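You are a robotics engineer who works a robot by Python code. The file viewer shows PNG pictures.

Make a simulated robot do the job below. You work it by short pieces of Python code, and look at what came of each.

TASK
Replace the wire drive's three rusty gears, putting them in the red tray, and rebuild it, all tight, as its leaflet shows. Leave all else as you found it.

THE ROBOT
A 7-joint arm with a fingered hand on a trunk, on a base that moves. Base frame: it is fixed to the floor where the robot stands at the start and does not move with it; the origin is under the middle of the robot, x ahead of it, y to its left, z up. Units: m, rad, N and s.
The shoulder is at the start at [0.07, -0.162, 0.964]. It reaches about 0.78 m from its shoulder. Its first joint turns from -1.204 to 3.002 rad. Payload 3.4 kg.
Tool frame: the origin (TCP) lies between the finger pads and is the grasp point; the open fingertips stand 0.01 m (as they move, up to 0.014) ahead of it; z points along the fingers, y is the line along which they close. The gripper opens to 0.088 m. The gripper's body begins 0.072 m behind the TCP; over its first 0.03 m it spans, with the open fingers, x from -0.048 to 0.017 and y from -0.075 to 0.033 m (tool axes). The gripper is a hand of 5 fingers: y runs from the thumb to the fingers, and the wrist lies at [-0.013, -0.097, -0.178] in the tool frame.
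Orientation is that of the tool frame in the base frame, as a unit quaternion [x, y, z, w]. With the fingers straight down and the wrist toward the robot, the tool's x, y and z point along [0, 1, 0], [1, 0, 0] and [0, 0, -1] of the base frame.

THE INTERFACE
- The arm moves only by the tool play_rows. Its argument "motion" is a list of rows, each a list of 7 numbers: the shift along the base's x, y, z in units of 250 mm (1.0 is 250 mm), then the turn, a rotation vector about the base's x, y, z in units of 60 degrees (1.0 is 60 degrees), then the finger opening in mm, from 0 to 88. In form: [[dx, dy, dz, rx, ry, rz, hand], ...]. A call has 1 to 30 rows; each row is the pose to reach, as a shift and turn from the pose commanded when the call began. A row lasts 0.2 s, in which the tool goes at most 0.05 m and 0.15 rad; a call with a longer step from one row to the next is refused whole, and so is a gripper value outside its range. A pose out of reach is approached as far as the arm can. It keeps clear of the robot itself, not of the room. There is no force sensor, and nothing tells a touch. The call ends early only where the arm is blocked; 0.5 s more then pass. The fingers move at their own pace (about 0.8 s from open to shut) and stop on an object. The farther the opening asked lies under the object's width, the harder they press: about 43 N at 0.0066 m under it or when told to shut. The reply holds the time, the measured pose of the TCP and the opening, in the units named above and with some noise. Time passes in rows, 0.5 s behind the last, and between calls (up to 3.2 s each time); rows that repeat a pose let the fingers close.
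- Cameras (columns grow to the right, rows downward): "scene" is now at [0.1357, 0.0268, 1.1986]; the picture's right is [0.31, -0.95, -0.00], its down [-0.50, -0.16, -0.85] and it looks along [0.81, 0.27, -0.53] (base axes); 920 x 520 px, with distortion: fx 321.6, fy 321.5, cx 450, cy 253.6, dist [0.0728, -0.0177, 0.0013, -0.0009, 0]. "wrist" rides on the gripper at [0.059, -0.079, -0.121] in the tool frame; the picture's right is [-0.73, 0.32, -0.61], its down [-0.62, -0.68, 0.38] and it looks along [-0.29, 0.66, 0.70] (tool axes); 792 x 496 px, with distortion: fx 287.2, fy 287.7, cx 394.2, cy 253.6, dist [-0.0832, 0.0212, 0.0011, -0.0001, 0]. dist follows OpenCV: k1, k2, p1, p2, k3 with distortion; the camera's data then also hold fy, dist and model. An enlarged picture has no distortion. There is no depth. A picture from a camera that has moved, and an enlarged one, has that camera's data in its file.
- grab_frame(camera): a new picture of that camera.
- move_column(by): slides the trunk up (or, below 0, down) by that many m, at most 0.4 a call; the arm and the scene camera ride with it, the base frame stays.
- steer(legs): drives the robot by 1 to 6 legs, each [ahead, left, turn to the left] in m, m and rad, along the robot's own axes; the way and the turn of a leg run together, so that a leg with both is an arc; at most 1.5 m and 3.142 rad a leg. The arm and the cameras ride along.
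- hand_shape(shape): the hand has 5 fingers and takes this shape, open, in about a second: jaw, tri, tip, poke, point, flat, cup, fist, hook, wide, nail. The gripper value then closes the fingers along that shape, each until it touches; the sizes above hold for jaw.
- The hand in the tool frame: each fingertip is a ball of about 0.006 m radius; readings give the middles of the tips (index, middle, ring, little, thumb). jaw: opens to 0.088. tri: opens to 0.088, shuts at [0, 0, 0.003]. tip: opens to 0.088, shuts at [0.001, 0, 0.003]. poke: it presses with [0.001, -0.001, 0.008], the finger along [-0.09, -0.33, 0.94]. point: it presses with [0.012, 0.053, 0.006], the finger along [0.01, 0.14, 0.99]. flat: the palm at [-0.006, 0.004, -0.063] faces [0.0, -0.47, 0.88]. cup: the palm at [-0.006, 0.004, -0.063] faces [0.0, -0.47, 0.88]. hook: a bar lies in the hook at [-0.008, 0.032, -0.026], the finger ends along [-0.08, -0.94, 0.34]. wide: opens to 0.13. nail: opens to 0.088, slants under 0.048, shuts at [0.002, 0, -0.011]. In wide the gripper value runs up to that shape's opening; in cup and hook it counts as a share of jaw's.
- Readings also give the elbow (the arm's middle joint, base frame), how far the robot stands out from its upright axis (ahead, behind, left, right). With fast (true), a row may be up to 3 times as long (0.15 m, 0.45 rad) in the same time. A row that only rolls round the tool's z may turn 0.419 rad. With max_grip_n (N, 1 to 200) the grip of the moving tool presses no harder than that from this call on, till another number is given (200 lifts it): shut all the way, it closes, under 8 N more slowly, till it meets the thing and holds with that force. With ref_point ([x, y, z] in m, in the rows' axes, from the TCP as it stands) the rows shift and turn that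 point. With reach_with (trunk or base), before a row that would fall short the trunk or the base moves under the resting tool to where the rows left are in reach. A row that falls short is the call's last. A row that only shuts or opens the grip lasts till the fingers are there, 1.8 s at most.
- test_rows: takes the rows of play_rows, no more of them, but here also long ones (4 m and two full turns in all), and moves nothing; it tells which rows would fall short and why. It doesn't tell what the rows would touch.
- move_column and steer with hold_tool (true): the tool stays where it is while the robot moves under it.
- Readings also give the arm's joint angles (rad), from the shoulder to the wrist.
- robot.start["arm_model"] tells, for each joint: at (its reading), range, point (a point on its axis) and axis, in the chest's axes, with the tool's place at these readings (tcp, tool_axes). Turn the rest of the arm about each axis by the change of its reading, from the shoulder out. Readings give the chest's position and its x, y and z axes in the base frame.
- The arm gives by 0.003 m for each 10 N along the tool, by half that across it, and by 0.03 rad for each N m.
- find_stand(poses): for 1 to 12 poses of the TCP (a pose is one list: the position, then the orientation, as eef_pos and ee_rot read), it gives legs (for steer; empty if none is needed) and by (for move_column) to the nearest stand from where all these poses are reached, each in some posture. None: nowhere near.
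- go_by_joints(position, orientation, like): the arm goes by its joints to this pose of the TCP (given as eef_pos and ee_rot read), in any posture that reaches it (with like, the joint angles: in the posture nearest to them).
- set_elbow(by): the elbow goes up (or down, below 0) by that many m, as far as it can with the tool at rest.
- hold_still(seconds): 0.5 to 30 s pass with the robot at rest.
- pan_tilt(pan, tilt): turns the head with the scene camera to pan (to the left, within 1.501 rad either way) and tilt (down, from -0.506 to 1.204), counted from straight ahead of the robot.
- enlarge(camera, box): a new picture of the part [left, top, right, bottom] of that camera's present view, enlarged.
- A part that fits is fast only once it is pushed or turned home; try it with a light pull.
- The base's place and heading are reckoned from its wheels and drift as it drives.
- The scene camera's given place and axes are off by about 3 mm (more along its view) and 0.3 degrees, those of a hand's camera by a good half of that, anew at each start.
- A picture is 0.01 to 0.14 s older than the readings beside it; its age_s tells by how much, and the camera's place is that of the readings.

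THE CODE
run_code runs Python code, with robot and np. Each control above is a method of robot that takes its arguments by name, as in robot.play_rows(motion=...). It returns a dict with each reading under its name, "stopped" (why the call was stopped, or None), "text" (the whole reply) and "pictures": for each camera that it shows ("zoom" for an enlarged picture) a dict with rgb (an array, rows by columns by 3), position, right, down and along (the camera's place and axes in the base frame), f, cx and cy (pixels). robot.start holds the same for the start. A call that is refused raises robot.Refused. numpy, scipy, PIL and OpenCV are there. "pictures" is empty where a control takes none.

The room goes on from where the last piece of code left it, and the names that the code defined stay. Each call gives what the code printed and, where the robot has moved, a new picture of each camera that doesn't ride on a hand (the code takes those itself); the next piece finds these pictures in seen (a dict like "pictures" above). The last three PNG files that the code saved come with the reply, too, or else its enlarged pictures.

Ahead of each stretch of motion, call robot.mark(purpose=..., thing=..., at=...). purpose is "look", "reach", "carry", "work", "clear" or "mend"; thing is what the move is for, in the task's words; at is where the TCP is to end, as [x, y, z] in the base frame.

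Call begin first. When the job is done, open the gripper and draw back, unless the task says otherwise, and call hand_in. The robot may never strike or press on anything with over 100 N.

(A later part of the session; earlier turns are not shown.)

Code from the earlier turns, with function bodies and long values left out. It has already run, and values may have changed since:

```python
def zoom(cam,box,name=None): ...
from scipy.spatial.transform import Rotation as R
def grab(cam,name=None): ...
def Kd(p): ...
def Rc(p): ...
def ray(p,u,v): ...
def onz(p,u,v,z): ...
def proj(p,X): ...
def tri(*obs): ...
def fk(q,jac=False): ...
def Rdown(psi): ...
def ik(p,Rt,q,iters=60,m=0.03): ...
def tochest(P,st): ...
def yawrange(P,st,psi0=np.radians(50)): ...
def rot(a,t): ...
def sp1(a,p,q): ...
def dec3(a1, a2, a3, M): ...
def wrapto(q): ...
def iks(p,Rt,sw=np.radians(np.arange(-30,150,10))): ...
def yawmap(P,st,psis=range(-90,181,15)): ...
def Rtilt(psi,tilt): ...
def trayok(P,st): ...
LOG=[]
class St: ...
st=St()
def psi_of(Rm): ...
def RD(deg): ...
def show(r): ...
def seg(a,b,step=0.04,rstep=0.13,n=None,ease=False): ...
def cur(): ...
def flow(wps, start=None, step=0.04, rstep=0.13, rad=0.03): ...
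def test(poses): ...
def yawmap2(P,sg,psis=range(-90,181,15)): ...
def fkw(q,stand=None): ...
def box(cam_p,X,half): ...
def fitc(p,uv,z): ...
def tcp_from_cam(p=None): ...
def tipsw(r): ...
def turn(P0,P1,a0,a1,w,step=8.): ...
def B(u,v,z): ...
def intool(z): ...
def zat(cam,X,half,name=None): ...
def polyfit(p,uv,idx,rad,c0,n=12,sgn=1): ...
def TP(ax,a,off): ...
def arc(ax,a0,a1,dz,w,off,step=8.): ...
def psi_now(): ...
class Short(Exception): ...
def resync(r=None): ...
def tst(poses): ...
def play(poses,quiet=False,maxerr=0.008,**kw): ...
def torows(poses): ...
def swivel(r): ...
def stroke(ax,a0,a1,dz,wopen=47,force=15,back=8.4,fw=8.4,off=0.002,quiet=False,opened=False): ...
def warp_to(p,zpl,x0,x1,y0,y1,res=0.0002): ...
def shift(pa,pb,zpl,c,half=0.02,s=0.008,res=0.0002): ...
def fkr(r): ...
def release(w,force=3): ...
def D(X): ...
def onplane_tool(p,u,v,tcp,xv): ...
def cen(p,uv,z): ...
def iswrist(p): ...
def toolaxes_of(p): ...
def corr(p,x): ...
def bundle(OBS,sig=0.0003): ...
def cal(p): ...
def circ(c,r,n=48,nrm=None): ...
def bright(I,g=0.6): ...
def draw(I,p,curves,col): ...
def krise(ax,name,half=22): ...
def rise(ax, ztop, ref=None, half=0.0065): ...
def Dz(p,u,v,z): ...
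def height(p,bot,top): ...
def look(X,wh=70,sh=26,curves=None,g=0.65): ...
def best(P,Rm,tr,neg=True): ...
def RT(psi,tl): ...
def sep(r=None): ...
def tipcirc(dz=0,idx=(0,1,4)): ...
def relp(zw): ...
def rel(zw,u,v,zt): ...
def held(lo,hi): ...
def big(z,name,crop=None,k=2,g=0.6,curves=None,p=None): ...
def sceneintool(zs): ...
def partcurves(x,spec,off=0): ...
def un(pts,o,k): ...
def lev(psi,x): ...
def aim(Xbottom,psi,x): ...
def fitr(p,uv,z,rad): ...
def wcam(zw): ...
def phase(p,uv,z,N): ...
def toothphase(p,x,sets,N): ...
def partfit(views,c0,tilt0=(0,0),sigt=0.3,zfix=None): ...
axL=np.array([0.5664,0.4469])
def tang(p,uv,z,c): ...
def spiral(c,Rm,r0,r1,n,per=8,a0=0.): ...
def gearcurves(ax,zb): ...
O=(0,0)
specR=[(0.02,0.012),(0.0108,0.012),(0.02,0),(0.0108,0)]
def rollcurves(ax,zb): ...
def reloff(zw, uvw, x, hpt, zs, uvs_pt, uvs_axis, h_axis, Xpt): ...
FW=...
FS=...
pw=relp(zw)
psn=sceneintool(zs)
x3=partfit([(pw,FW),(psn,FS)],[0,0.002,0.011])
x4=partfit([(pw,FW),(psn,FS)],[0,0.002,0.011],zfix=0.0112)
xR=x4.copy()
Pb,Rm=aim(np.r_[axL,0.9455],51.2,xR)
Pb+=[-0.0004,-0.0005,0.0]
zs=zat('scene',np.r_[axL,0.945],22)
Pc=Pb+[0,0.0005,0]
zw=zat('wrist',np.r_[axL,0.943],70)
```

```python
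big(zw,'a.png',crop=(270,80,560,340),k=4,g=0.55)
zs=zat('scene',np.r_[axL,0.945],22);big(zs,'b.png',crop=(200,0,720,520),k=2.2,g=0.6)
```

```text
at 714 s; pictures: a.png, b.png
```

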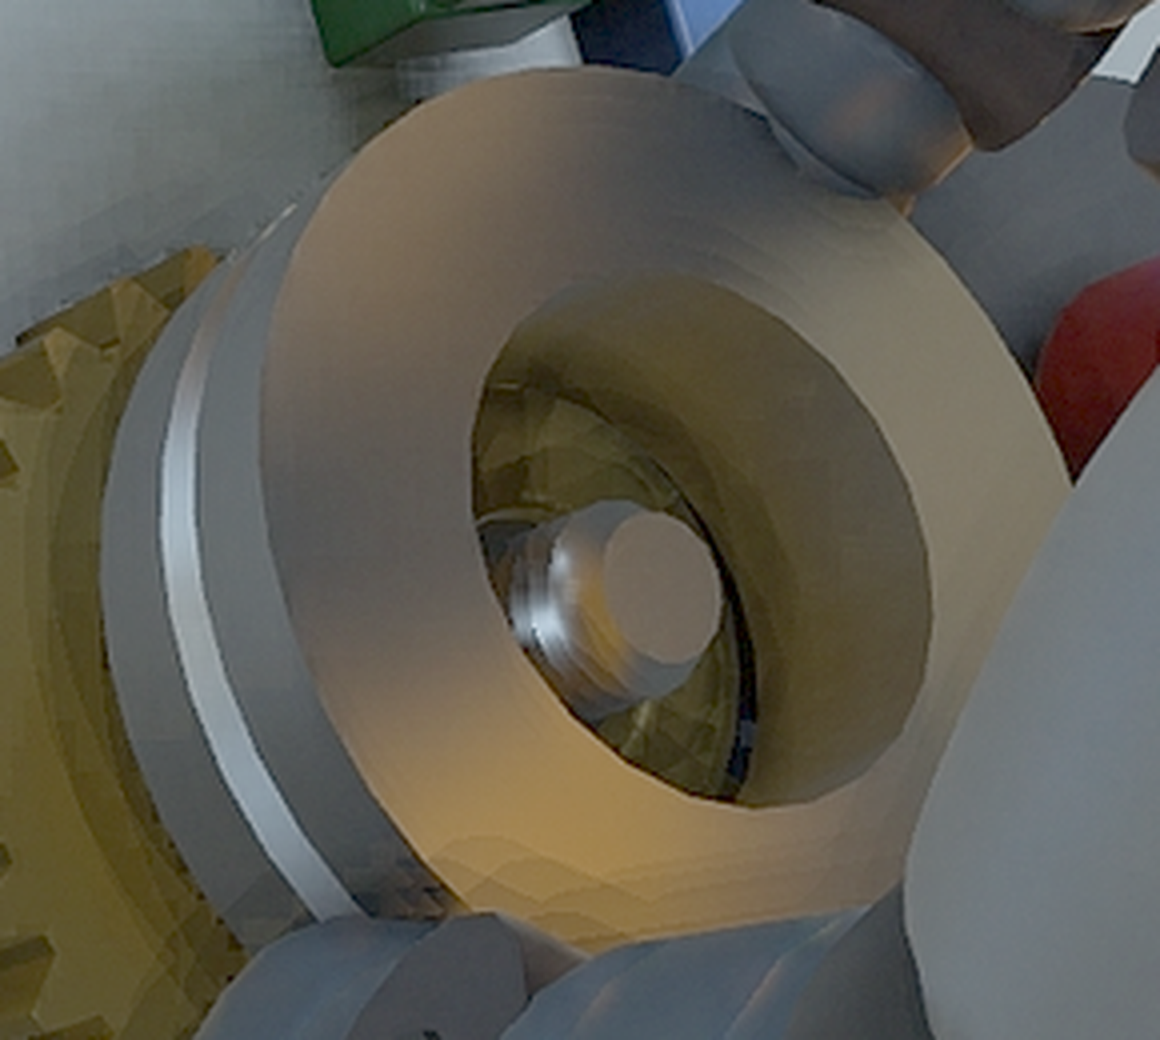

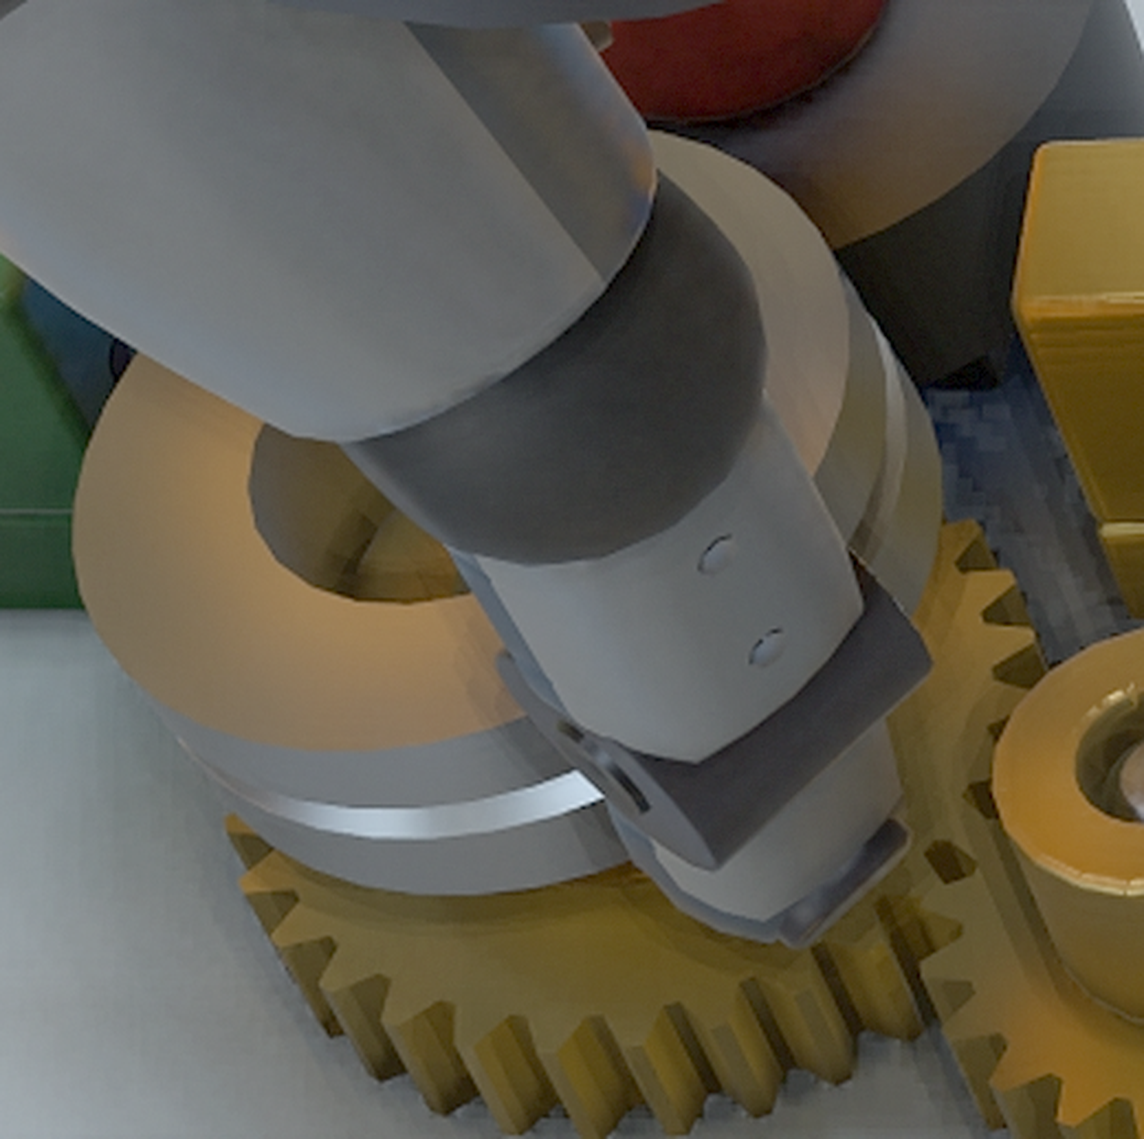

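```python
ow=(270,80);os_=(200,0)
FW=[(0.02,0.012,un([(262,430),(275,310),(310,205),(380,128),(470,80),(570,67),(670,78),(760,115),(910,225),(990,320),(1060,450),(270,550),(310,680),(380,810),(455,905)],ow,4)),
(0.0108,0.012,un([(471,440),(485,370),(530,312),(600,280),(690,275),(780,318),(860,398),(915,510),(932,620),(915,720),(850,785),(770,808),(670,782),(580,715),(500,605)],ow,4)),
(0.02,0,un([(102,560),(112,450),(150,350),(205,275),(112,690),(160,825),(235,935)],ow,4)),
(0.0108,0,un([(520,385),(585,400),(660,465),(725,560),(755,680),(750,770)],ow,4))]
FS=[(0.02,0.012,un([(72,530),(88,440),(135,355),(95,625),(160,700),(240,738),(340,751),(440,742),(520,716),(660,130),(740,160),(810,220),(846,310),(842,400),(818,465)],os_,2.2)),
(0.0108,0.012,un([(248,485),(262,428),(262,540),(310,585),(390,603),(465,593)],os_,2.2)),
(0.02,0,un([(270,842),(350,882),(460,895),(560,883),(625,864),(942,480),(935,560),(918,610)],os_,2.2))]
pw=relp(zw);psn=sceneintool(zs)
x1=partfit([(pw,FW)],[0,0.002,0.011]);x2=partfit([(psn,FS)],[0,0.002,0.011]);x3=partfit([(pw,FW),(psn,FS)],[0,0.002,0.011])
def tobase(x,off=0,z=None):
    Pt,Rt=(z or zs)['tcp'];A=R.from_rotvec([x[3],x[4],0]).as_matrix();return Pt+Rt@(x[:3]+off),Rt@A@[0,0,-1.]
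c,up=tobase(x3,x3[5:8]);print('scene: bottom-axis',np.round((c-np.r_[axL,0.942])*1e3,2),'up',np.round(np.degrees(up[:2]),1))
Rt=zs['tcp'][1]
for dz in (0.010,0.009,0.008):
    o_,d_=ray(pw,*un([(663,586)],ow,4)[0]);ob=Rt@(o_-x3[:3]);db=Rt@d_;X=ob+db*(dz-ob[2])/db[2];print('wrist: bottom-axis',np.round(-X*1e3,2))
```

```text
bottom mm [-1.2 -0.2  7.7] tilt deg [ 4.1 -3.8] offs [] scale 1.0 rms 0.88
bottom mm [-1.1 -1.8  6.6] tilt deg [ 4.3 -4.2] offs [] scale 1.0 rms 0.64
bottom mm [-1.2 -0.3  7.6] tilt deg [ 4.2 -4. ] offs [ 0.  -1.1 -0.6] scale 1.0 rms 0.82
scene: bottom-axis [-0.6  -1.07  1.89] up [-2.1  6.9]
wrist: bottom-axis [  1.71   0.22 -10.  ]
wrist: bottom-axis [ 0.85  0.04 -9.  ]
wrist: bottom-axis [-0.01 -0.14 -8.  ]
at 714 s; pictures: none, as the robot has not moved
```

```python
robot.mark(purpose='mend',thing='left feed roller, caught on the hub edge',at=[0.565,0.447,0.953])
Bc=st.P+Rm@x3[:3]
xR=x3.copy();xR[3:5]=np.radians([3.3,-3.3])
Rm2=lev(51.2,xR);Bn=np.r_[Bc[:2]+[-0.0011,-0.0001],0.9445];Pn=Bn-Rm2@x3[:3];print(st.P,Pn)
r=play([(st.P+[0,0,0.004],Rm,0)]+seg((st.P+[0,0,0.004],Rm,0),(Pn,Rm2,0),n=2));held(41,49);Rm=Rm2
zw=zat('wrist',np.r_[axL,0.943],70);big(zw,'a.png',crop=(270,80,560,340),k=4,g=0.55,curves=partcurves(x3,specR),p=relp(zw))
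zs=zat('scene',np.r_[axL,0.945],22);big(zs,'b.png',crop=(200,0,720,520),k=2.2,g=0.6,curves=rollcurves(axL,0.9445),p=cal(zs))
print(tcp_from_cam()[0],st.P)
```

```text
[0.5648 0.4467 0.947 ] [0.564  0.4458 0.9521]
t 715.1 pos [0.5647 0.4464 0.9535] err mm [0.7 0.6 1.4] rot err deg [-0.09  0.34 -0.38] psi 50.7 w 0.0317 stopped None
   q [1.934, 0.415, -1.773, 2.206, 1.098, -1.133, 1.504] chest [0.206, 0.2233, 1.079]
span 45.4
[0.5637 0.4465 0.9531] [0.564  0.4458 0.9521]
at 715 s; pictures: scene, a.png, b.png
```

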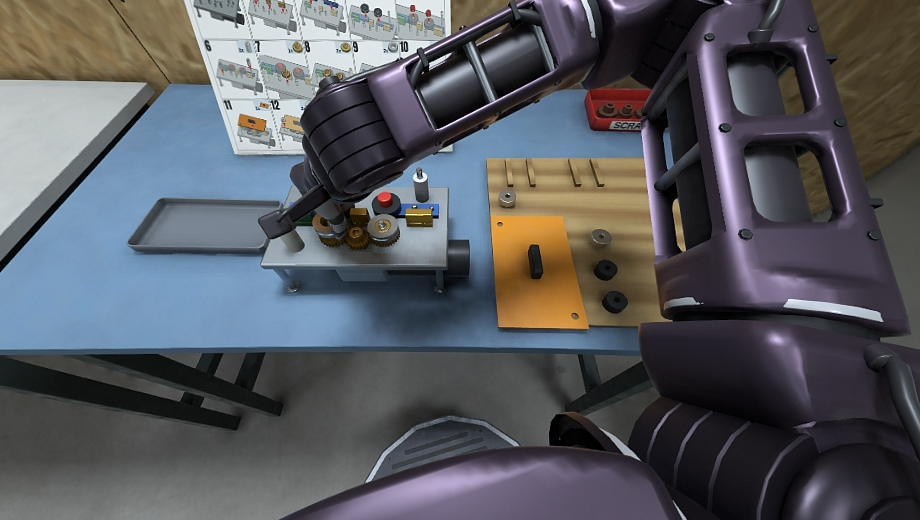

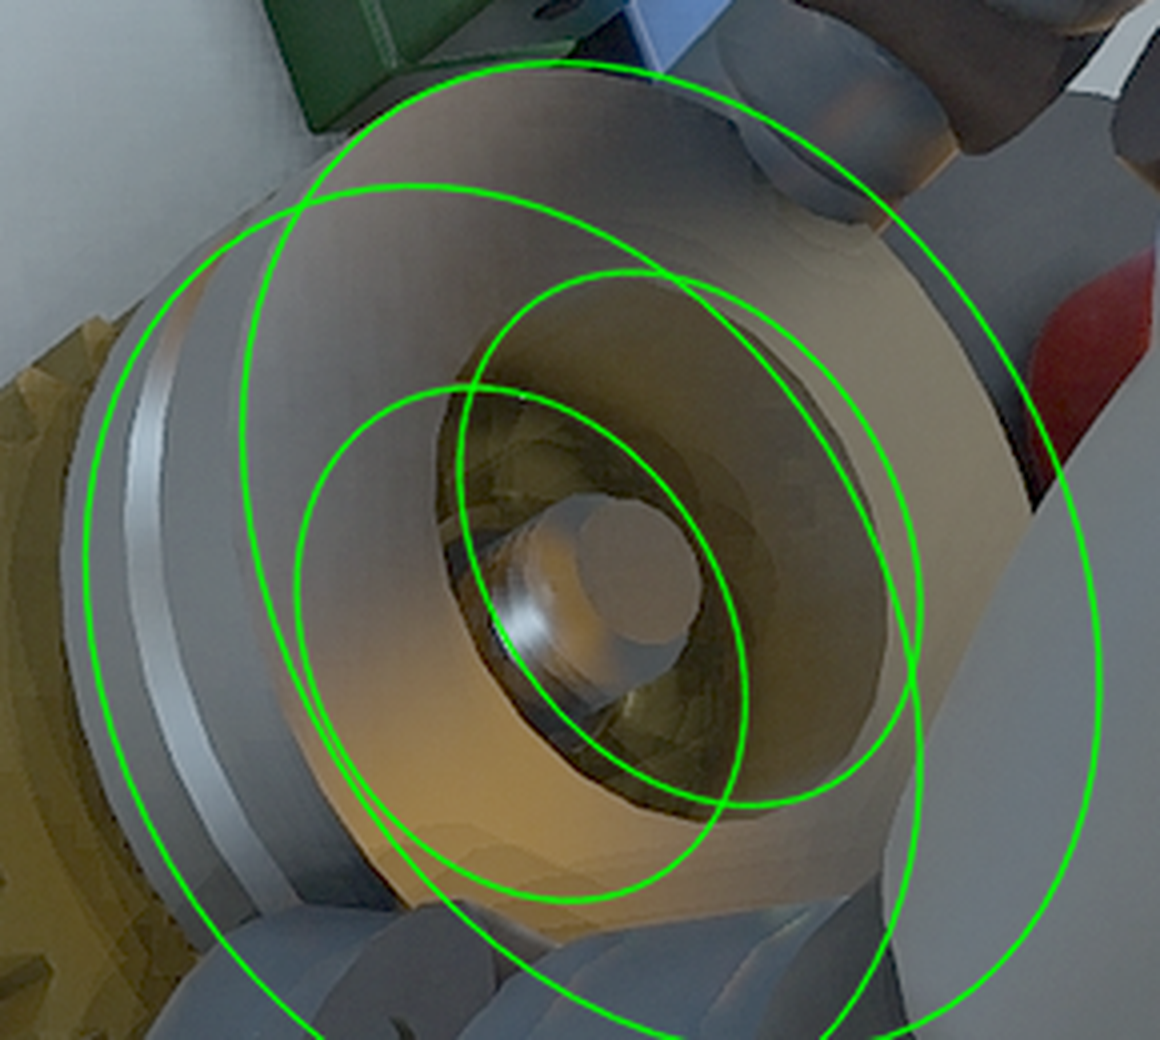

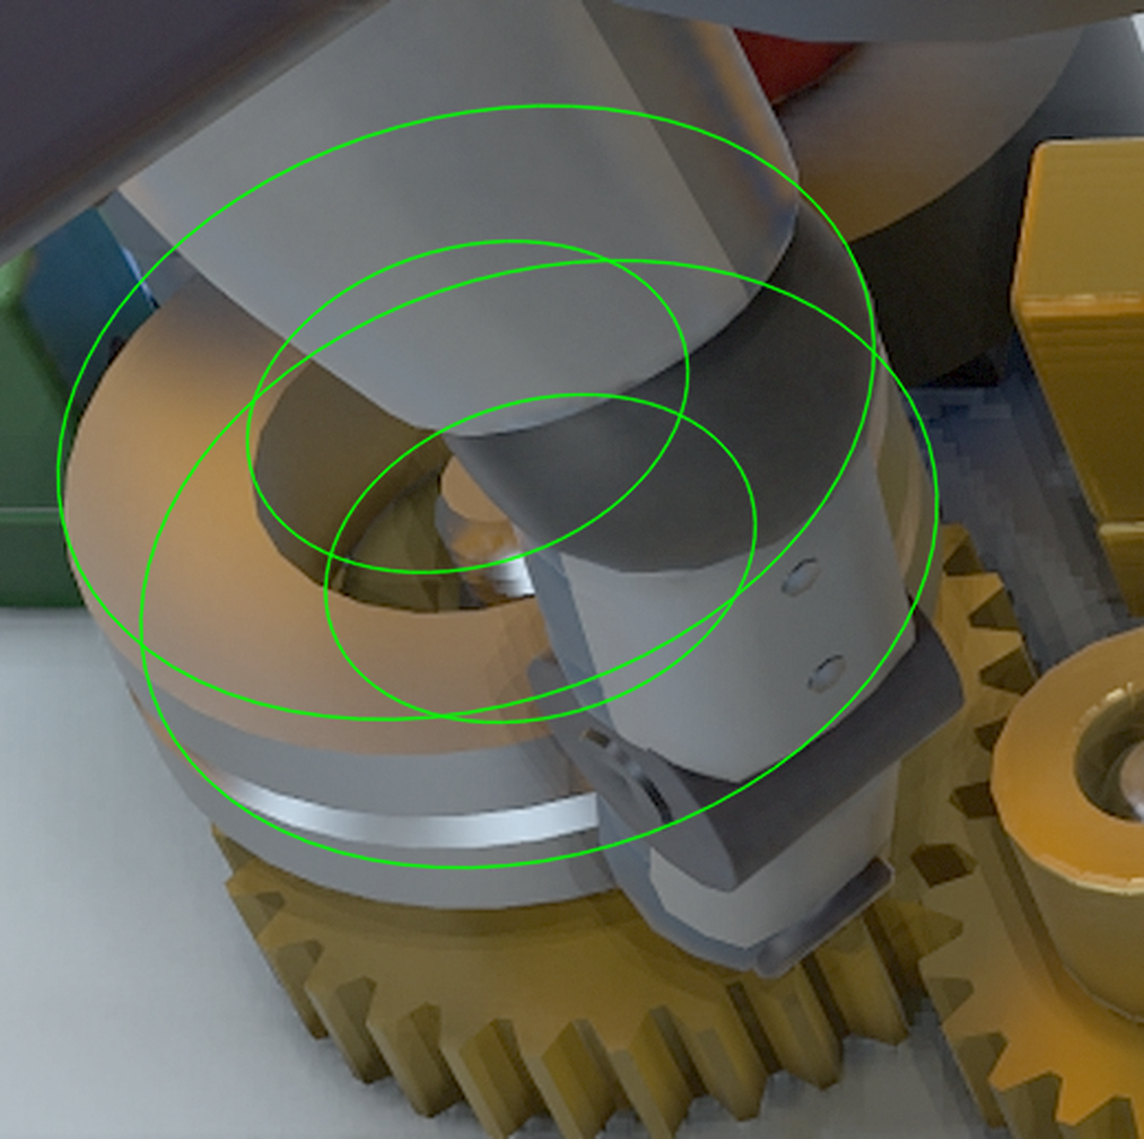

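```python
FW=[(0.02,0.012,un([(236,450),(248,330),(285,215),(350,130),(440,82),(540,68),(640,82),(730,118),(880,235),(960,335),(1030,505),(245,590),(285,720),(345,830),(405,905)],ow,4)),
(0.0108,0.012,un([(436,460),(450,385),(500,320),(570,287),(650,283),(740,325),(820,410),(872,520),(888,630),(872,730),(810,800),(730,823),(630,798),(540,735),(460,610)],ow,4)),
(0.02,0,un([(62,570),(70,460),(105,355),(160,280),(72,700),(115,830),(190,945)],ow,4))]
FS=[(0.02,0.012,un([(64,510),(85,410),(125,345),(185,285),(90,610),(160,690),(250,738),(370,754),(470,748),(560,730),(882,420),(878,490)],os_,2.2)),
(0.0108,0.012,un([(254,480),(265,420),(305,360),(268,540),(330,592),(430,613),(530,600)],os_,2.2)),
(0.02,0,un([(215,828),(300,880),(420,906),(520,907),(610,890),(938,520),(932,600)],os_,2.2)),
(0.0108,0,un([(330,565),(375,505),(440,460)],os_,2.2))]
pw=relp(zw);psn=sceneintool(zs)
x1=partfit([(pw,FW)],[0,0.002,0.011]);x2=partfit([(psn,FS)],[0,0.002,0.011]);x3=partfit([(pw,FW),(psn,FS)],[0,0.002,0.011])
def both(x3,ax,uvw,dzs=(0.010,0.009,0.008,0.007,0.006),ztop=0.951):
    c,up=tobase(x3,x3[5:8]);print('up',np.round(np.degrees(up[:2]),1),'scene z',round(c[2],4));o=np.array(cal(zs)['position']);Rt=zs['tcp'][1]
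    o_,d_=ray(relp(zw),*uvw);ob=Rt@(o_-x3[:3]);db=Rt@d_
    for dz in dzs:
        X=ob+db*(dz-ob[2])/db[2];Y=o+(c-o)*(ztop-dz-o[2])/(c[2]-o[2])
        print('bottom z',round(ztop-dz,4),'wrist',np.round(-X[:2]*1e3,2),'scene',np.round((Y[:2]-ax)*1e3,2))
both(x3,np.array(axL),un([(640,571)],ow,4)[0])
```

```text
bottom mm [-0.1 -1.   8.1] tilt deg [ 3.6 -1.1] offs [] scale 1.0 rms 0.85
bottom mm [-1.3  1.1 10.8] tilt deg [ 2.1 -1.3] offs [] scale 1.0 rms 1.79
bottom mm [-0.3 -0.4  8.8] tilt deg [ 2.9 -1.1] offs [-0.7  0.4  0.9] scale 1.0 rms 1.51
up [ 1.6 -1.8] scene z 0.9434
bottom z 0.941 wrist [-0.09  0.76] scene [-0.27  1.09]
bottom z 0.942 wrist [-0.9   0.47] scene [-1.    0.51]
bottom z 0.943 wrist [-1.7   0.18] scene [-1.73 -0.07]
bottom z 0.944 wrist [-2.51 -0.11] scene [-2.45 -0.65]
bottom z 0.945 wrist [-3.32 -0.4 ] scene [-3.18 -1.23]
at 715 s; pictures: none, as the robot has not moved
```

```python
robot.mark(purpose='carry',thing='second feed roller onto the left gear',at=[0.566,0.447,0.9415])
xb=np.array([-0.0003,-0.0004,0.0098]);Bc=st.P+Rm@xb
xR=x3.copy();xR[3:5]=np.radians([2.8,-1.1]);Rm2=lev(51.2,xR)
Pn=Bc+[0.0014,0,0]-Rm2@xb;print(st.P,Pn)
r=play([(Pn,Rm2,0),(Pn+[0,0,-0.0015],Rm2,0),(Pn+[0,0,-0.003],Rm2,0),(Pn+[0,0,-0.0045],Rm2,0)]);held(41,49);Rm=Rm2
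zw=zat('wrist',np.r_[axL,0.943],70);big(zw,'a.png',crop=(250,80,560,340),k=4,g=0.55,curves=partcurves(x3,specR),p=relp(zw))
zs=zat('scene',np.r_[axL,0.945],22);big(zs,'b.png',crop=(200,0,720,520),k=2.2,g=0.6,curves=rollcurves(axL,0.942),p=cal(zs))
print(tcp_from_cam()[0],st.P)
```

```text
[0.564  0.4458 0.9521] [0.5651 0.4461 0.9521]
t 716.1 pos [0.5658 0.4469 0.9498] err mm [0.7 0.8 2.2] rot err deg [-0.05  0.28 -0.35] psi 50.8 w 0.0316 stopped None
   q [1.939, 0.391, -1.785, 2.192, 1.101, -1.154, 1.492] chest [0.2056, 0.2237, 1.0802]
span 44.7
[0.5672 0.4475 0.9503] [0.5651 0.4461 0.9476]
at 716 s; pictures: scene, a.png, b.png
```

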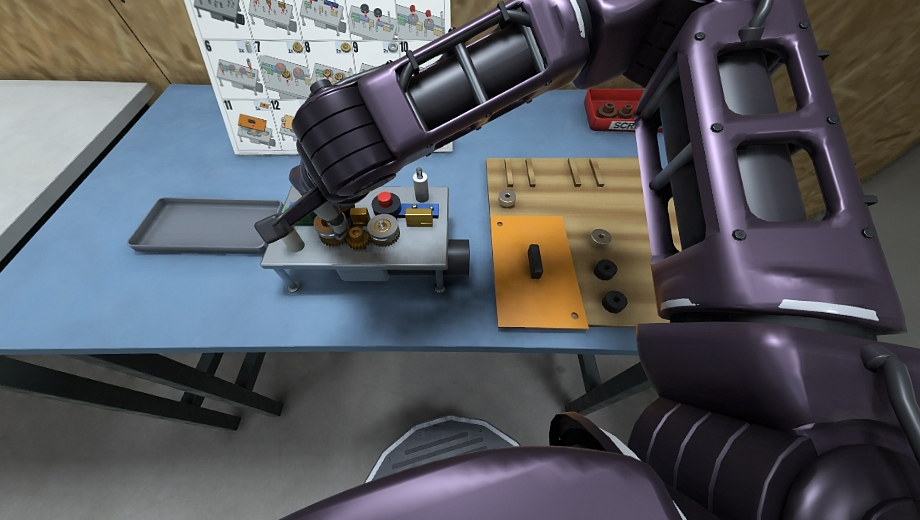

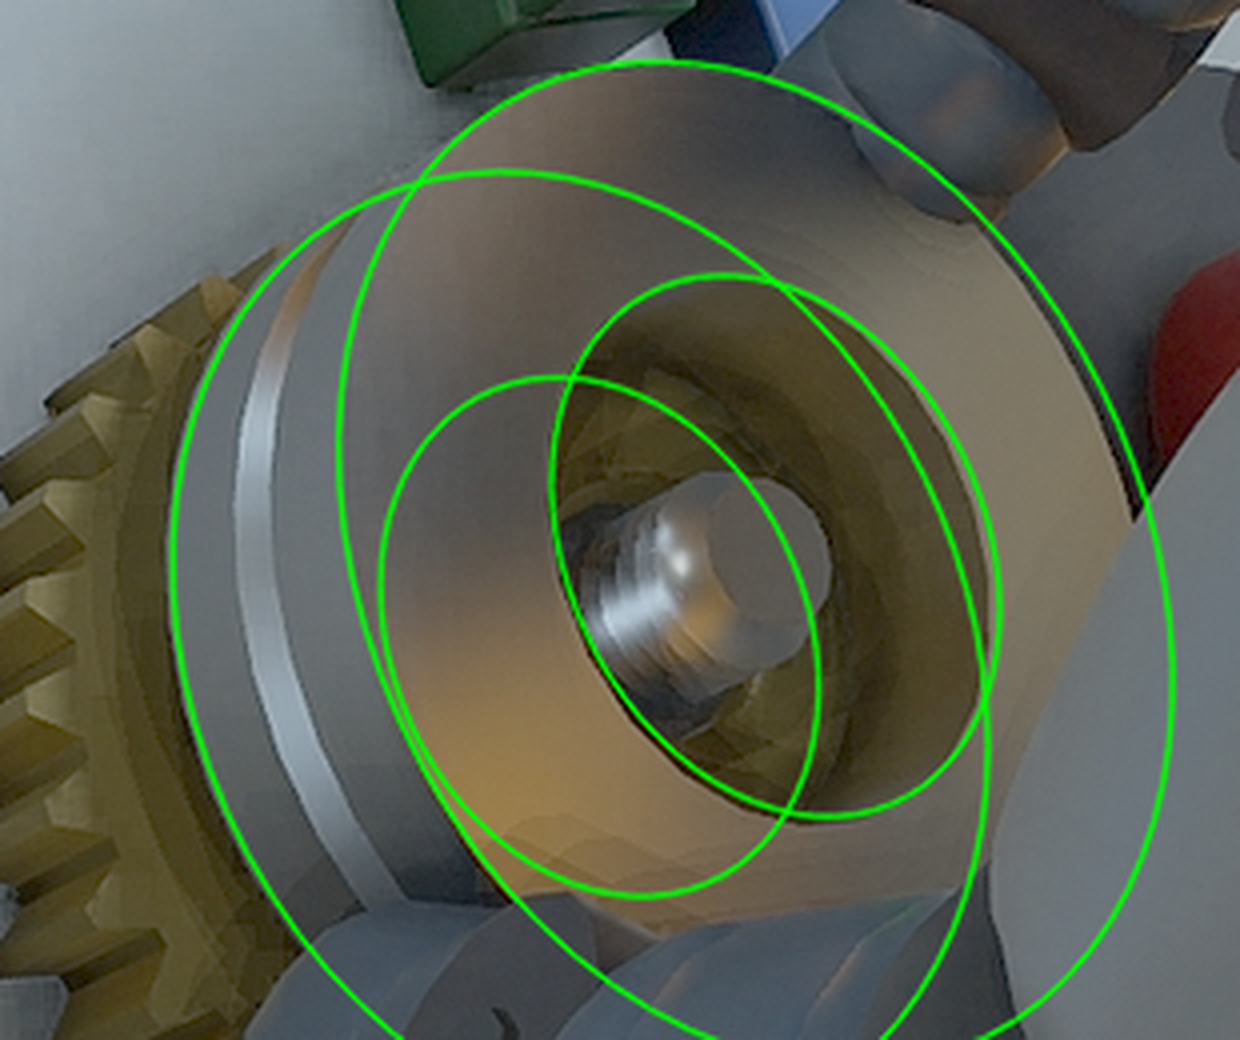

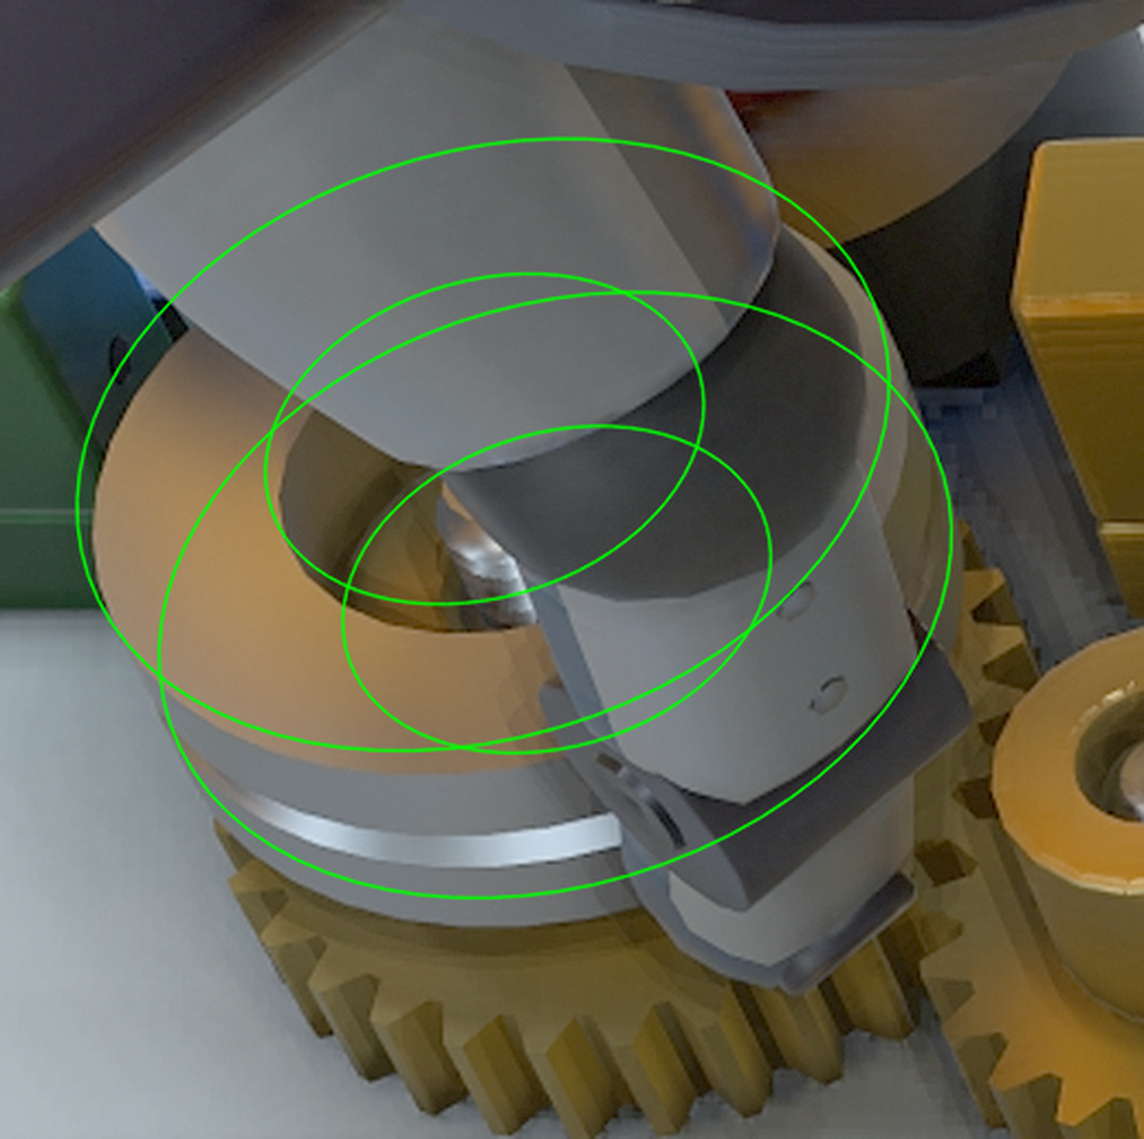

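```python
Pd=st.P.copy();Pd[2]=0.9415
r=play(seg(cur(),(Pd,Rm,0),n=3),maxerr=0.012);held(41,49)
if r['eef_pos'][2]-Pd[2]<0.0035:
    robot.mark(purpose='work',thing='press the left feed roller home',at=[0.566,0.447,0.940])
    Pe=Pd+[0,0,-0.005];r=play(seg(cur(),(Pe,Rm,0),n=2),maxerr=0.012)
zw=zat('wrist',np.r_[axL,0.94],70);big(zw,'a.png',k=1.6,g=0.6)
zs=zat('scene',np.r_[axL,0.94],22);big(zs,'b.png',crop=(200,0,720,520),k=2.2,g=0.6,curves=rollcurves(axL,0.930),p=cal(zs))
print(tcp_from_cam()[0],st.P)
```

```text
t 717.1 pos [0.5671 0.4465 0.9436] err mm [2.  0.4 2.1] rot err deg [ 0.06  0.24 -0.45] psi 50.7 w 0.0318 stopped None
   q [1.922, 0.391, -1.796, 2.199, 1.07, -1.157, 1.508] chest [0.2059, 0.2239, 1.0802]
span 44.7
t 717.8 pos [0.5663 0.446  0.9406] err mm [ 1.2 -0.1  4.1] rot err deg [ 0.16  0.21 -0.45] psi 50.7 w 0.0318 stopped None
   q [1.916, 0.389, -1.798, 2.201, 1.063, -1.157, 1.511] chest [0.2055, 0.2236, 1.0803]
[0.5668 0.4472 0.9401] [0.5651 0.4461 0.9365]
at 718 s; pictures: scene, a.png, b.png
```

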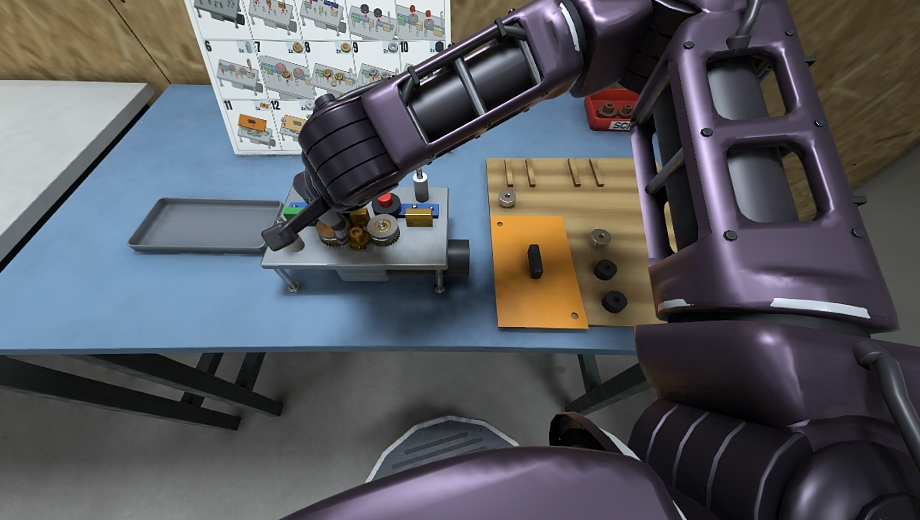

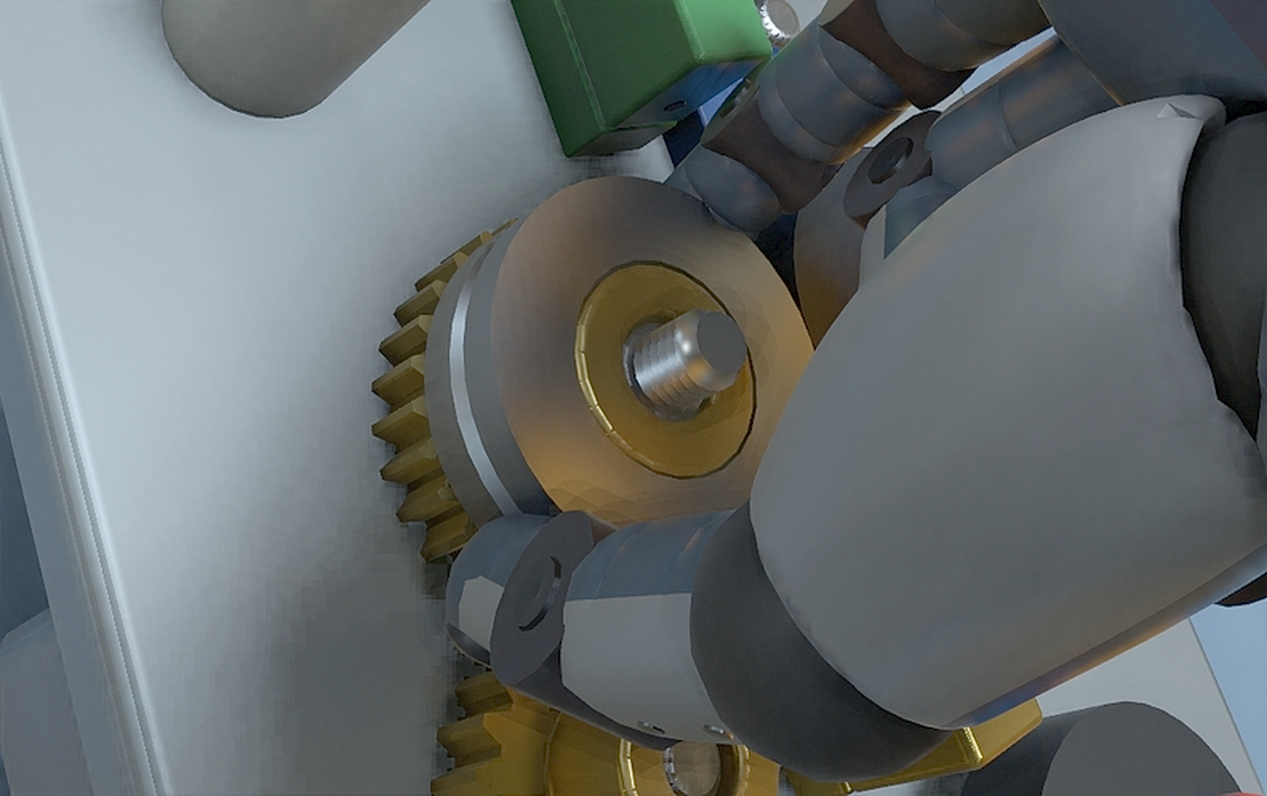

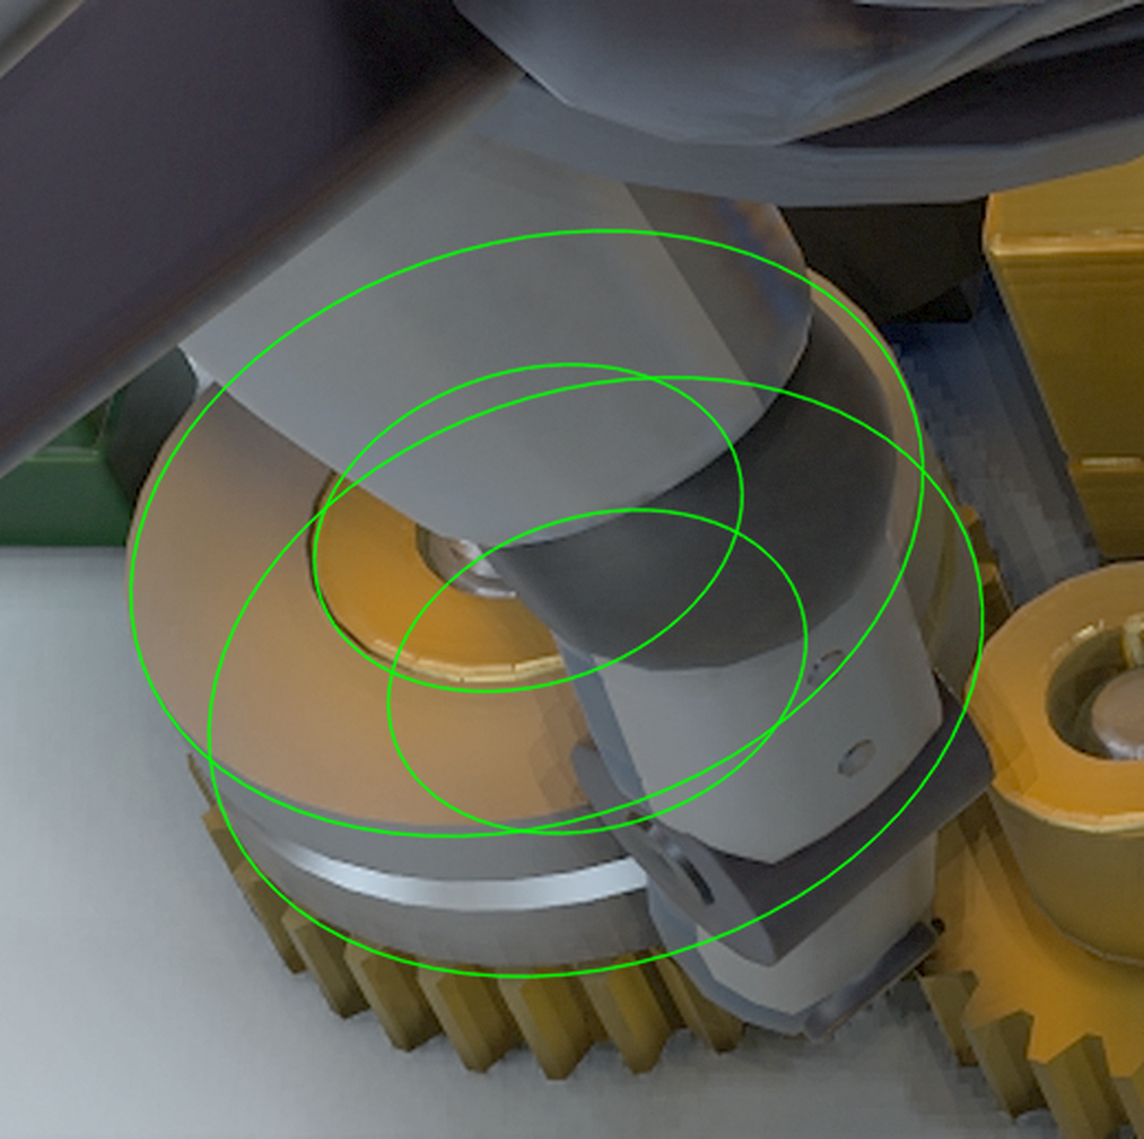

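```python
for i,(P_,R_,w_,rd) in enumerate(LOG[:126]):
    t=np.array(rd['fingertips'])
    print(i,rd['time'],np.round(P_,4),'psi %.0f'%psi_of(R_),w_,'m',np.round((np.array(rd['eef_pos'])-P_)*1e3,1),rd['width'],rd['shape'],round(rd['chest position'][2],3),np.round(rd['joint angles'],2))
```

```text
[-1.3  3.  -0.6] 0.0204 tri 1.208 [ 1.88 -0.09 -1.99  1.92  1.16 -1.41  2.24]
61 286.7 [0.5393 0.4919 0.9915] psi 170 0 m [-0.1 -2.9  1.5] 0.0187 tri 1.21 [ 1.58  0.07 -1.73  1.27  2.28 -1.33 -1.5 ]
62 288.4 [0.5393 0.4919 1.0215] psi 165 0.0 m [-0.9  0.7 -1.8] 0.0187 tri 1.204 [ 1.66  0.1  -1.73  1.34  2.34 -1.28 -1.39]
63 292.5 [0.6545 0.0667 0.8705] psi 90 0.0 m [-3.5  0.6  0.1] 0.0191 tri 1.207 [ 1.53  1.51 -2.11  1.85  2.13 -0.67 -1.29]
64 293.2 [0.6545 0.0667 0.8705] psi 90 0 m [-3.4  0.6 -0.4] 0.0207 tri 1.207 [ 1.53  1.51 -2.11  1.85  2.13 -0.67 -1.29]
65 295.2 [0.6545 0.0667 0.8705] psi 90 46 m [-2.2  2.7 -0.8] 0.0458 tri 1.208 [ 1.53  1.5  -2.11  1.85  2.13 -0.66 -1.29]
66 298.5 [0.5963 0.4174 1.0085] psi 8 36.0 m [-1.4 -1.8  0. ] 0.0359 tri 1.205 [ 2.04  0.13 -2.11  2.11  1.2  -1.33  2.29]
67 301.6 [0.5963 0.418  0.982 ] psi 8 0 m [-0.4  0.9  1.3] 0.0077 tri 1.207 [ 2.    0.09 -2.17  2.09  1.14 -1.29  2.34]
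68 302.9 [0.5963 0.418  1.006 ] psi 8 0.0 m [-1.  -1.2  0.2] 0.0077 tri 1.207 [ 2.05  0.12 -2.13  2.1   1.2  -1.3   2.3 ]
69 306.8 [0.5927 0.1659 0.875 ] psi 98 0.0 m [-0.6  1.6  1.3] 0.0074 tri 1.204 [ 1.72  1.31 -2.35  2.15  1.74 -0.48 -0.8 ]
70 307.5 [0.5927 0.1659 0.875 ] psi 98 0 m [0.3 0.5 1.2] 0.0083 tri 1.204 [ 1.72  1.31 -2.35  2.15  1.74 -0.48 -0.8 ]
71 309.9 [0.5927 0.1659 0.875 ] psi 98 36 m [ 0.5  1.8 -0.8] 0.0356 tri 1.204 [ 1.71  1.31 -2.35  2.15  1.74 -0.47 -0.8 ]
72 312.4 [0.5765 0.3827 0.976 ] psi 45 38.0 m [-2.   2.2  0.7] 0.0358 tri 1.208 [ 1.71  0.51 -1.94  2.33  0.77 -1.25  1.65]
73 313.6 [0.5761 0.3816 0.9555] psi 45 38.0 m [0.8 1.8 5.8] 0.0365 tri 1.208 [ 1.66  0.52 -1.96  2.32  0.69 -1.25  1.66]
74 314.9 [0.5761 0.3816 0.9555] psi 45 0 m [-0.5  1.   2.3] 0.0212 tri 1.208 [ 1.65  0.52 -1.97  2.32  0.7  -1.24  1.66]
75 319.3 [0.5742 0.3812 0.956 ] psi 160 0 m [-1.  -0.1  1.7] 0.0173 tri 1.209 [ 1.58  0.47 -1.84  1.66  2.22 -1.14 -1.43]
76 325.0 [0.5761 0.3816 0.9554] psi 45 0 m [-1.2  1.7  0.5] 0.0199 tri 1.212 [ 1.61  0.52 -1.94  2.31  0.68 -1.26  1.63]
77 328.3 [0.5742 0.3812 0.9562] psi 160 0 m [-2.2  1.   0.6] 0.0172 tri 1.213 [ 1.56  0.46 -1.83  1.64  2.21 -1.15 -1.44]
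78 333.7 [0.5761 0.3816 0.9558] psi 45 0 m [0.1 3.1 1.2] 0.0214 tri 1.211 [ 1.6   0.53 -1.92  2.31  0.69 -1.27  1.61]
79 337.0 [0.5742 0.3812 0.9566] psi 160 0 m [-1.9  0.1  0. ] 0.0189 tri 1.213 [ 1.58  0.46 -1.85  1.65  2.22 -1.13 -1.46]
80 342.7 [0.5761 0.3816 0.9562] psi 45 0 m [-0.2  2.5  0.5] 0.0222 tri 1.211 [ 1.61  0.52 -1.94  2.31  0.68 -1.26  1.63]
81 346.0 [0.5742 0.3812 0.957 ] psi 160 0 m [-2.9  2.  -0.4] 0.0181 tri 1.217 [ 1.56  0.46 -1.84  1.64  2.21 -1.14 -1.44]
82 351.4 [0.5761 0.3816 0.9568] psi 45 0 m [-1.4  1.6 -0.5] 0.0211 tri 1.218 [ 1.59  0.52 -1.95  2.31  0.67 -1.26  1.62]
83 354.6 [0.5742 0.3812 0.958 ] psi 160 0 m [-1.2 -0.  -0.7] 0.0181 tri 1.218 [ 1.56  0.46 -1.84  1.64  2.21 -1.13 -1.45]
84 360.2 [0.5761 0.3816 0.9572] psi 45 0 m [-0.4  1.2 -0.9] 0.0198 tri 1.216 [ 1.6   0.52 -1.94  2.31  0.67 -1.26  1.62]
85 363.4 [0.5742 0.3812 0.9584] psi 160 0 m [-0.9  1.9 -0.1] 0.0176 tri 1.216 [ 1.56  0.46 -1.84  1.64  2.22 -1.14 -1.46]
86 369.0 [0.5761 0.3816 0.9576] psi 45 0 m [-0.7  2.9 -0.1] 0.0184 tri 1.218 [ 1.58  0.52 -1.93  2.3   0.67 -1.27  1.62]
87 372.3 [0.5742 0.3812 0.9588] psi 160 0 m [-1.2 -0.9 -0.9] 0.0177 tri 1.217 [ 1.56  0.47 -1.83  1.65  2.21 -1.14 -1.44]
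88 378.0 [0.5761 0.3816 0.958 ] psi 45 0 m [-1.7  1.4 -1.3] 0.022 tri 1.217 [ 1.58  0.52 -1.92  2.31  0.68 -1.27  1.61]
89 381.3 [0.5742 0.3812 0.9592] psi 160 0 m [-0.6  1.3 -0.8] 0.0187 tri 1.22 [ 1.54  0.47 -1.82  1.65  2.19 -1.14 -1.44]
90 387.1 [0.5761 0.3816 0.9584] psi 45 0 m [-1.5  2.9 -0.6] 0.0188 tri 1.216 [ 1.58  0.53 -1.92  2.31  0.68 -1.27  1.6 ]
91 390.4 [0.5742 0.3812 0.9596] psi 160 0 m [-1.3 -0.2  0. ] 0.0174 tri 1.216 [ 1.58  0.46 -1.86  1.64  2.24 -1.12 -1.46]
92 396.6 [0.5761 0.3816 0.9588] psi 45 0 m [-0.9  1.2  0.6] 0.0194 tri 1.217 [ 1.57  0.53 -1.91  2.31  0.68 -1.28  1.6 ]
93 399.9 [0.5742 0.3812 0.96  ] psi 160 0 m [-2.2  2.   1.8] 0.02 tri 1.212 [ 1.58  0.46 -1.85  1.65  2.24 -1.14 -1.45]
94 404.5 [0.6013 0.0641 0.8708] psi 90 0.0 m [ 0.1  2.2 -1. ] 0.0184 tri 1.212 [ 1.56  1.63 -2.19  2.04  1.96 -0.6  -1.18]
95 405.1 [0.6013 0.0641 0.8708] psi 90 0 m [ 0.1  2.1 -1. ] 0.0194 tri 1.212 [ 1.56  1.63 -2.19  2.04  1.96 -0.6  -1.18]
96 406.5 [0.6013 0.0641 0.8708] psi 90 40 m [ 0.1  2.1 -1. ] 0.04 tri 1.212 [ 1.56  1.63 -2.19  2.04  1.96 -0.6  -1.18]
97 409.6 [0.5673 0.4476 0.9755] psi 45 38.0 m [-0.2  1.8  0.3] 0.0387 tri 1.214 [ 1.71  0.28 -1.94  2.14  0.82 -1.22  1.7 ]
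98 411.1 [0.5673 0.4472 0.9552] psi 45 38.0 m [-0.6  2.3 -0.4] 0.039 tri 1.214 [ 1.66  0.28 -1.97  2.12  0.75 -1.22  1.71]
99 413.1 [0.5673 0.4472 0.9552] psi 45 0 m [-0.4  2.5 -0.6] 0.0171 tri 1.214 [ 1.66  0.28 -1.97  2.12  0.75 -1.22  1.71]
100 416.5 [0.5654 0.4468 0.9557] psi 160 0 m [-2.7  0.6  0.8] 0.0165 tri 1.213 [ 1.53  0.26 -1.8   1.44  2.23 -1.15 -1.43]
101 422.1 [0.5673 0.4472 0.9556] psi 45 0 m [-0.5  0.7 -0.1] 0.0181 tri 1.21 [ 1.65  0.29 -1.95  2.12  0.76 -1.23  1.69]
102 425.5 [0.5654 0.4468 0.9568] psi 160 0 m [-0.6  2.6 -0.8] 0.0171 tri 1.212 [ 1.55  0.26 -1.82  1.44  2.25 -1.15 -1.44]
103 431.5 [0.5673 0.4472 0.956 ] psi 45 0 m [ 0.1  3.1 -0.7] 0.0177 tri 1.213 [ 1.66  0.28 -1.96  2.11  0.76 -1.22  1.7 ]
104 434.8 [0.5654 0.4468 0.9572] psi 160 0 m [-2.2  0.3 -0.5] 0.0167 tri 1.213 [ 1.54  0.26 -1.81  1.45  2.23 -1.15 -1.43]
105 440.2 [0.5673 0.4472 0.9564] psi 45 0 m [-1.6  0.5 -0.2] 0.0215 tri 1.216 [ 1.65  0.29 -1.96  2.12  0.76 -1.23  1.7 ]
106 443.6 [0.5654 0.4468 0.9576] psi 160 0 m [-1.5  1.1  0.1] 0.0188 tri 1.217 [ 1.54  0.26 -1.81  1.44  2.23 -1.15 -1.43]
107 449.2 [0.5673 0.4472 0.9568] psi 45 0 m [-1.1  1.4  0.1] 0.0204 tri 1.214 [ 1.66  0.28 -1.97  2.13  0.76 -1.22  1.72]
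108 452.4 [0.5654 0.4468 0.958 ] psi 160 0 m [-2.8 -1.  -0.1] 0.0163 tri 1.216 [ 1.56  0.26 -1.83  1.44  2.25 -1.14 -1.43]
109 458.0 [0.5673 0.4472 0.9572] psi 45 0 m [-0.8 -0.4  0.8] 0.0207 tri 1.218 [ 1.65  0.28 -1.97  2.12  0.75 -1.22  1.71]
110 461.4 [0.5654 0.4468 0.9584] psi 160 0 m [-2.   1.9  1.2] 0.0173 tri 1.224 [ 1.52  0.26 -1.8   1.44  2.22 -1.15 -1.42]
111 467.5 [0.5673 0.4472 0.9576] psi 45 0 m [-2.3  3.  -0.3] 0.0183 tri 1.224 [ 1.6   0.29 -1.95  2.11  0.72 -1.24  1.69]
112 470.8 [0.5654 0.4468 0.9588] psi 160 0 m [-2.8 -0.7 -0.6] 0.0168 tri 1.225 [ 1.53  0.26 -1.82  1.44  2.23 -1.14 -1.44]
113 476.4 [0.5673 0.4472 0.958 ] psi 45 0 m [0.5 3.1 0.4] 0.0188 tri 1.226 [ 1.62  0.28 -1.96  2.11  0.73 -1.23  1.7 ]
114 479.9 [0.5654 0.4468 0.9592] psi 160 0 m [-1.6  0.9  0.2] 0.0156 tri 1.224 [ 1.51  0.26 -1.79  1.44  2.2  -1.16 -1.42]
115 485.4 [0.5673 0.4472 0.9584] psi 45 0 m [-1.8  2.1 -0.3] 0.0197 tri 1.23 [ 1.61  0.28 -1.97  2.11  0.71 -1.23  1.7 ]
116 488.8 [0.5654 0.4468 0.9596] psi 160 0 m [-2.8 -1.   0.8] 0.0173 tri 1.229 [ 1.51  0.25 -1.81  1.43  2.21 -1.15 -1.44]
117 494.8 [0.5673 0.4472 0.9588] psi 45 0 m [-2.8 -1.3 -0.4] 0.0199 tri 1.228 [ 1.6   0.29 -1.95  2.11  0.72 -1.24  1.69]
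118 498.1 [0.5654 0.4468 0.96  ] psi 160 0 m [1.3 2.3 0.9] 0.0196 tri 1.225 [ 1.53  0.25 -1.81  1.44  2.22 -1.15 -1.43]
119 503.6 [0.5673 0.4472 0.9592] psi 45 0 m [-1.8  1.9  1.4] 0.0213 tri 1.225 [ 1.62  0.29 -1.95  2.11  0.73 -1.23  1.69]
120 507.1 [0.5654 0.4468 0.9604] psi 160 0 m [-0.6  0.3 -0.3] 0.0187 tri 1.226 [ 1.53  0.26 -1.82  1.43  2.23 -1.15 -1.44]
121 508.0 [0.5654 0.4468 0.9764] psi 160 0.0 m [-0.5  1.6 -0.3] 0.0201 tri 1.226 [ 1.55  0.26 -1.79  1.44  2.23 -1.17 -1.41]
122 511.9 [0.5498 0.0567 0.8705] psi 90 0.0 m [-2.6  3.5  0.4] 0.0179 tri 1.227 [ 1.49  1.72 -2.26  2.17  1.82 -0.51 -1.15]
123 512.6 [0.5498 0.0567 0.8705] psi 90 0 m [-2.6  3.5  0.4] 0.02 tri 1.227 [ 1.49  1.72 -2.26  2.17  1.82 -0.51 -1.15]
124 514.1 [0.5498 0.0567 0.8705] psi 90 40 m [-2.6  3.5  0.4] 0.0404 tri 1.227 [ 1.49  1.73 -2.26  2.17  1.82 -0.51 -1.15]
125 517.3 [0.5753 0.3708 1.01  ] psi 86 80.0 m [-1.6  2.4  0.4] 0.0774 tri 1.225 [ 1.54  0.76 -1.68  2.24  1.18 -0.89  0.49]
at 718 s; pictures: none, as the robot has not moved
```

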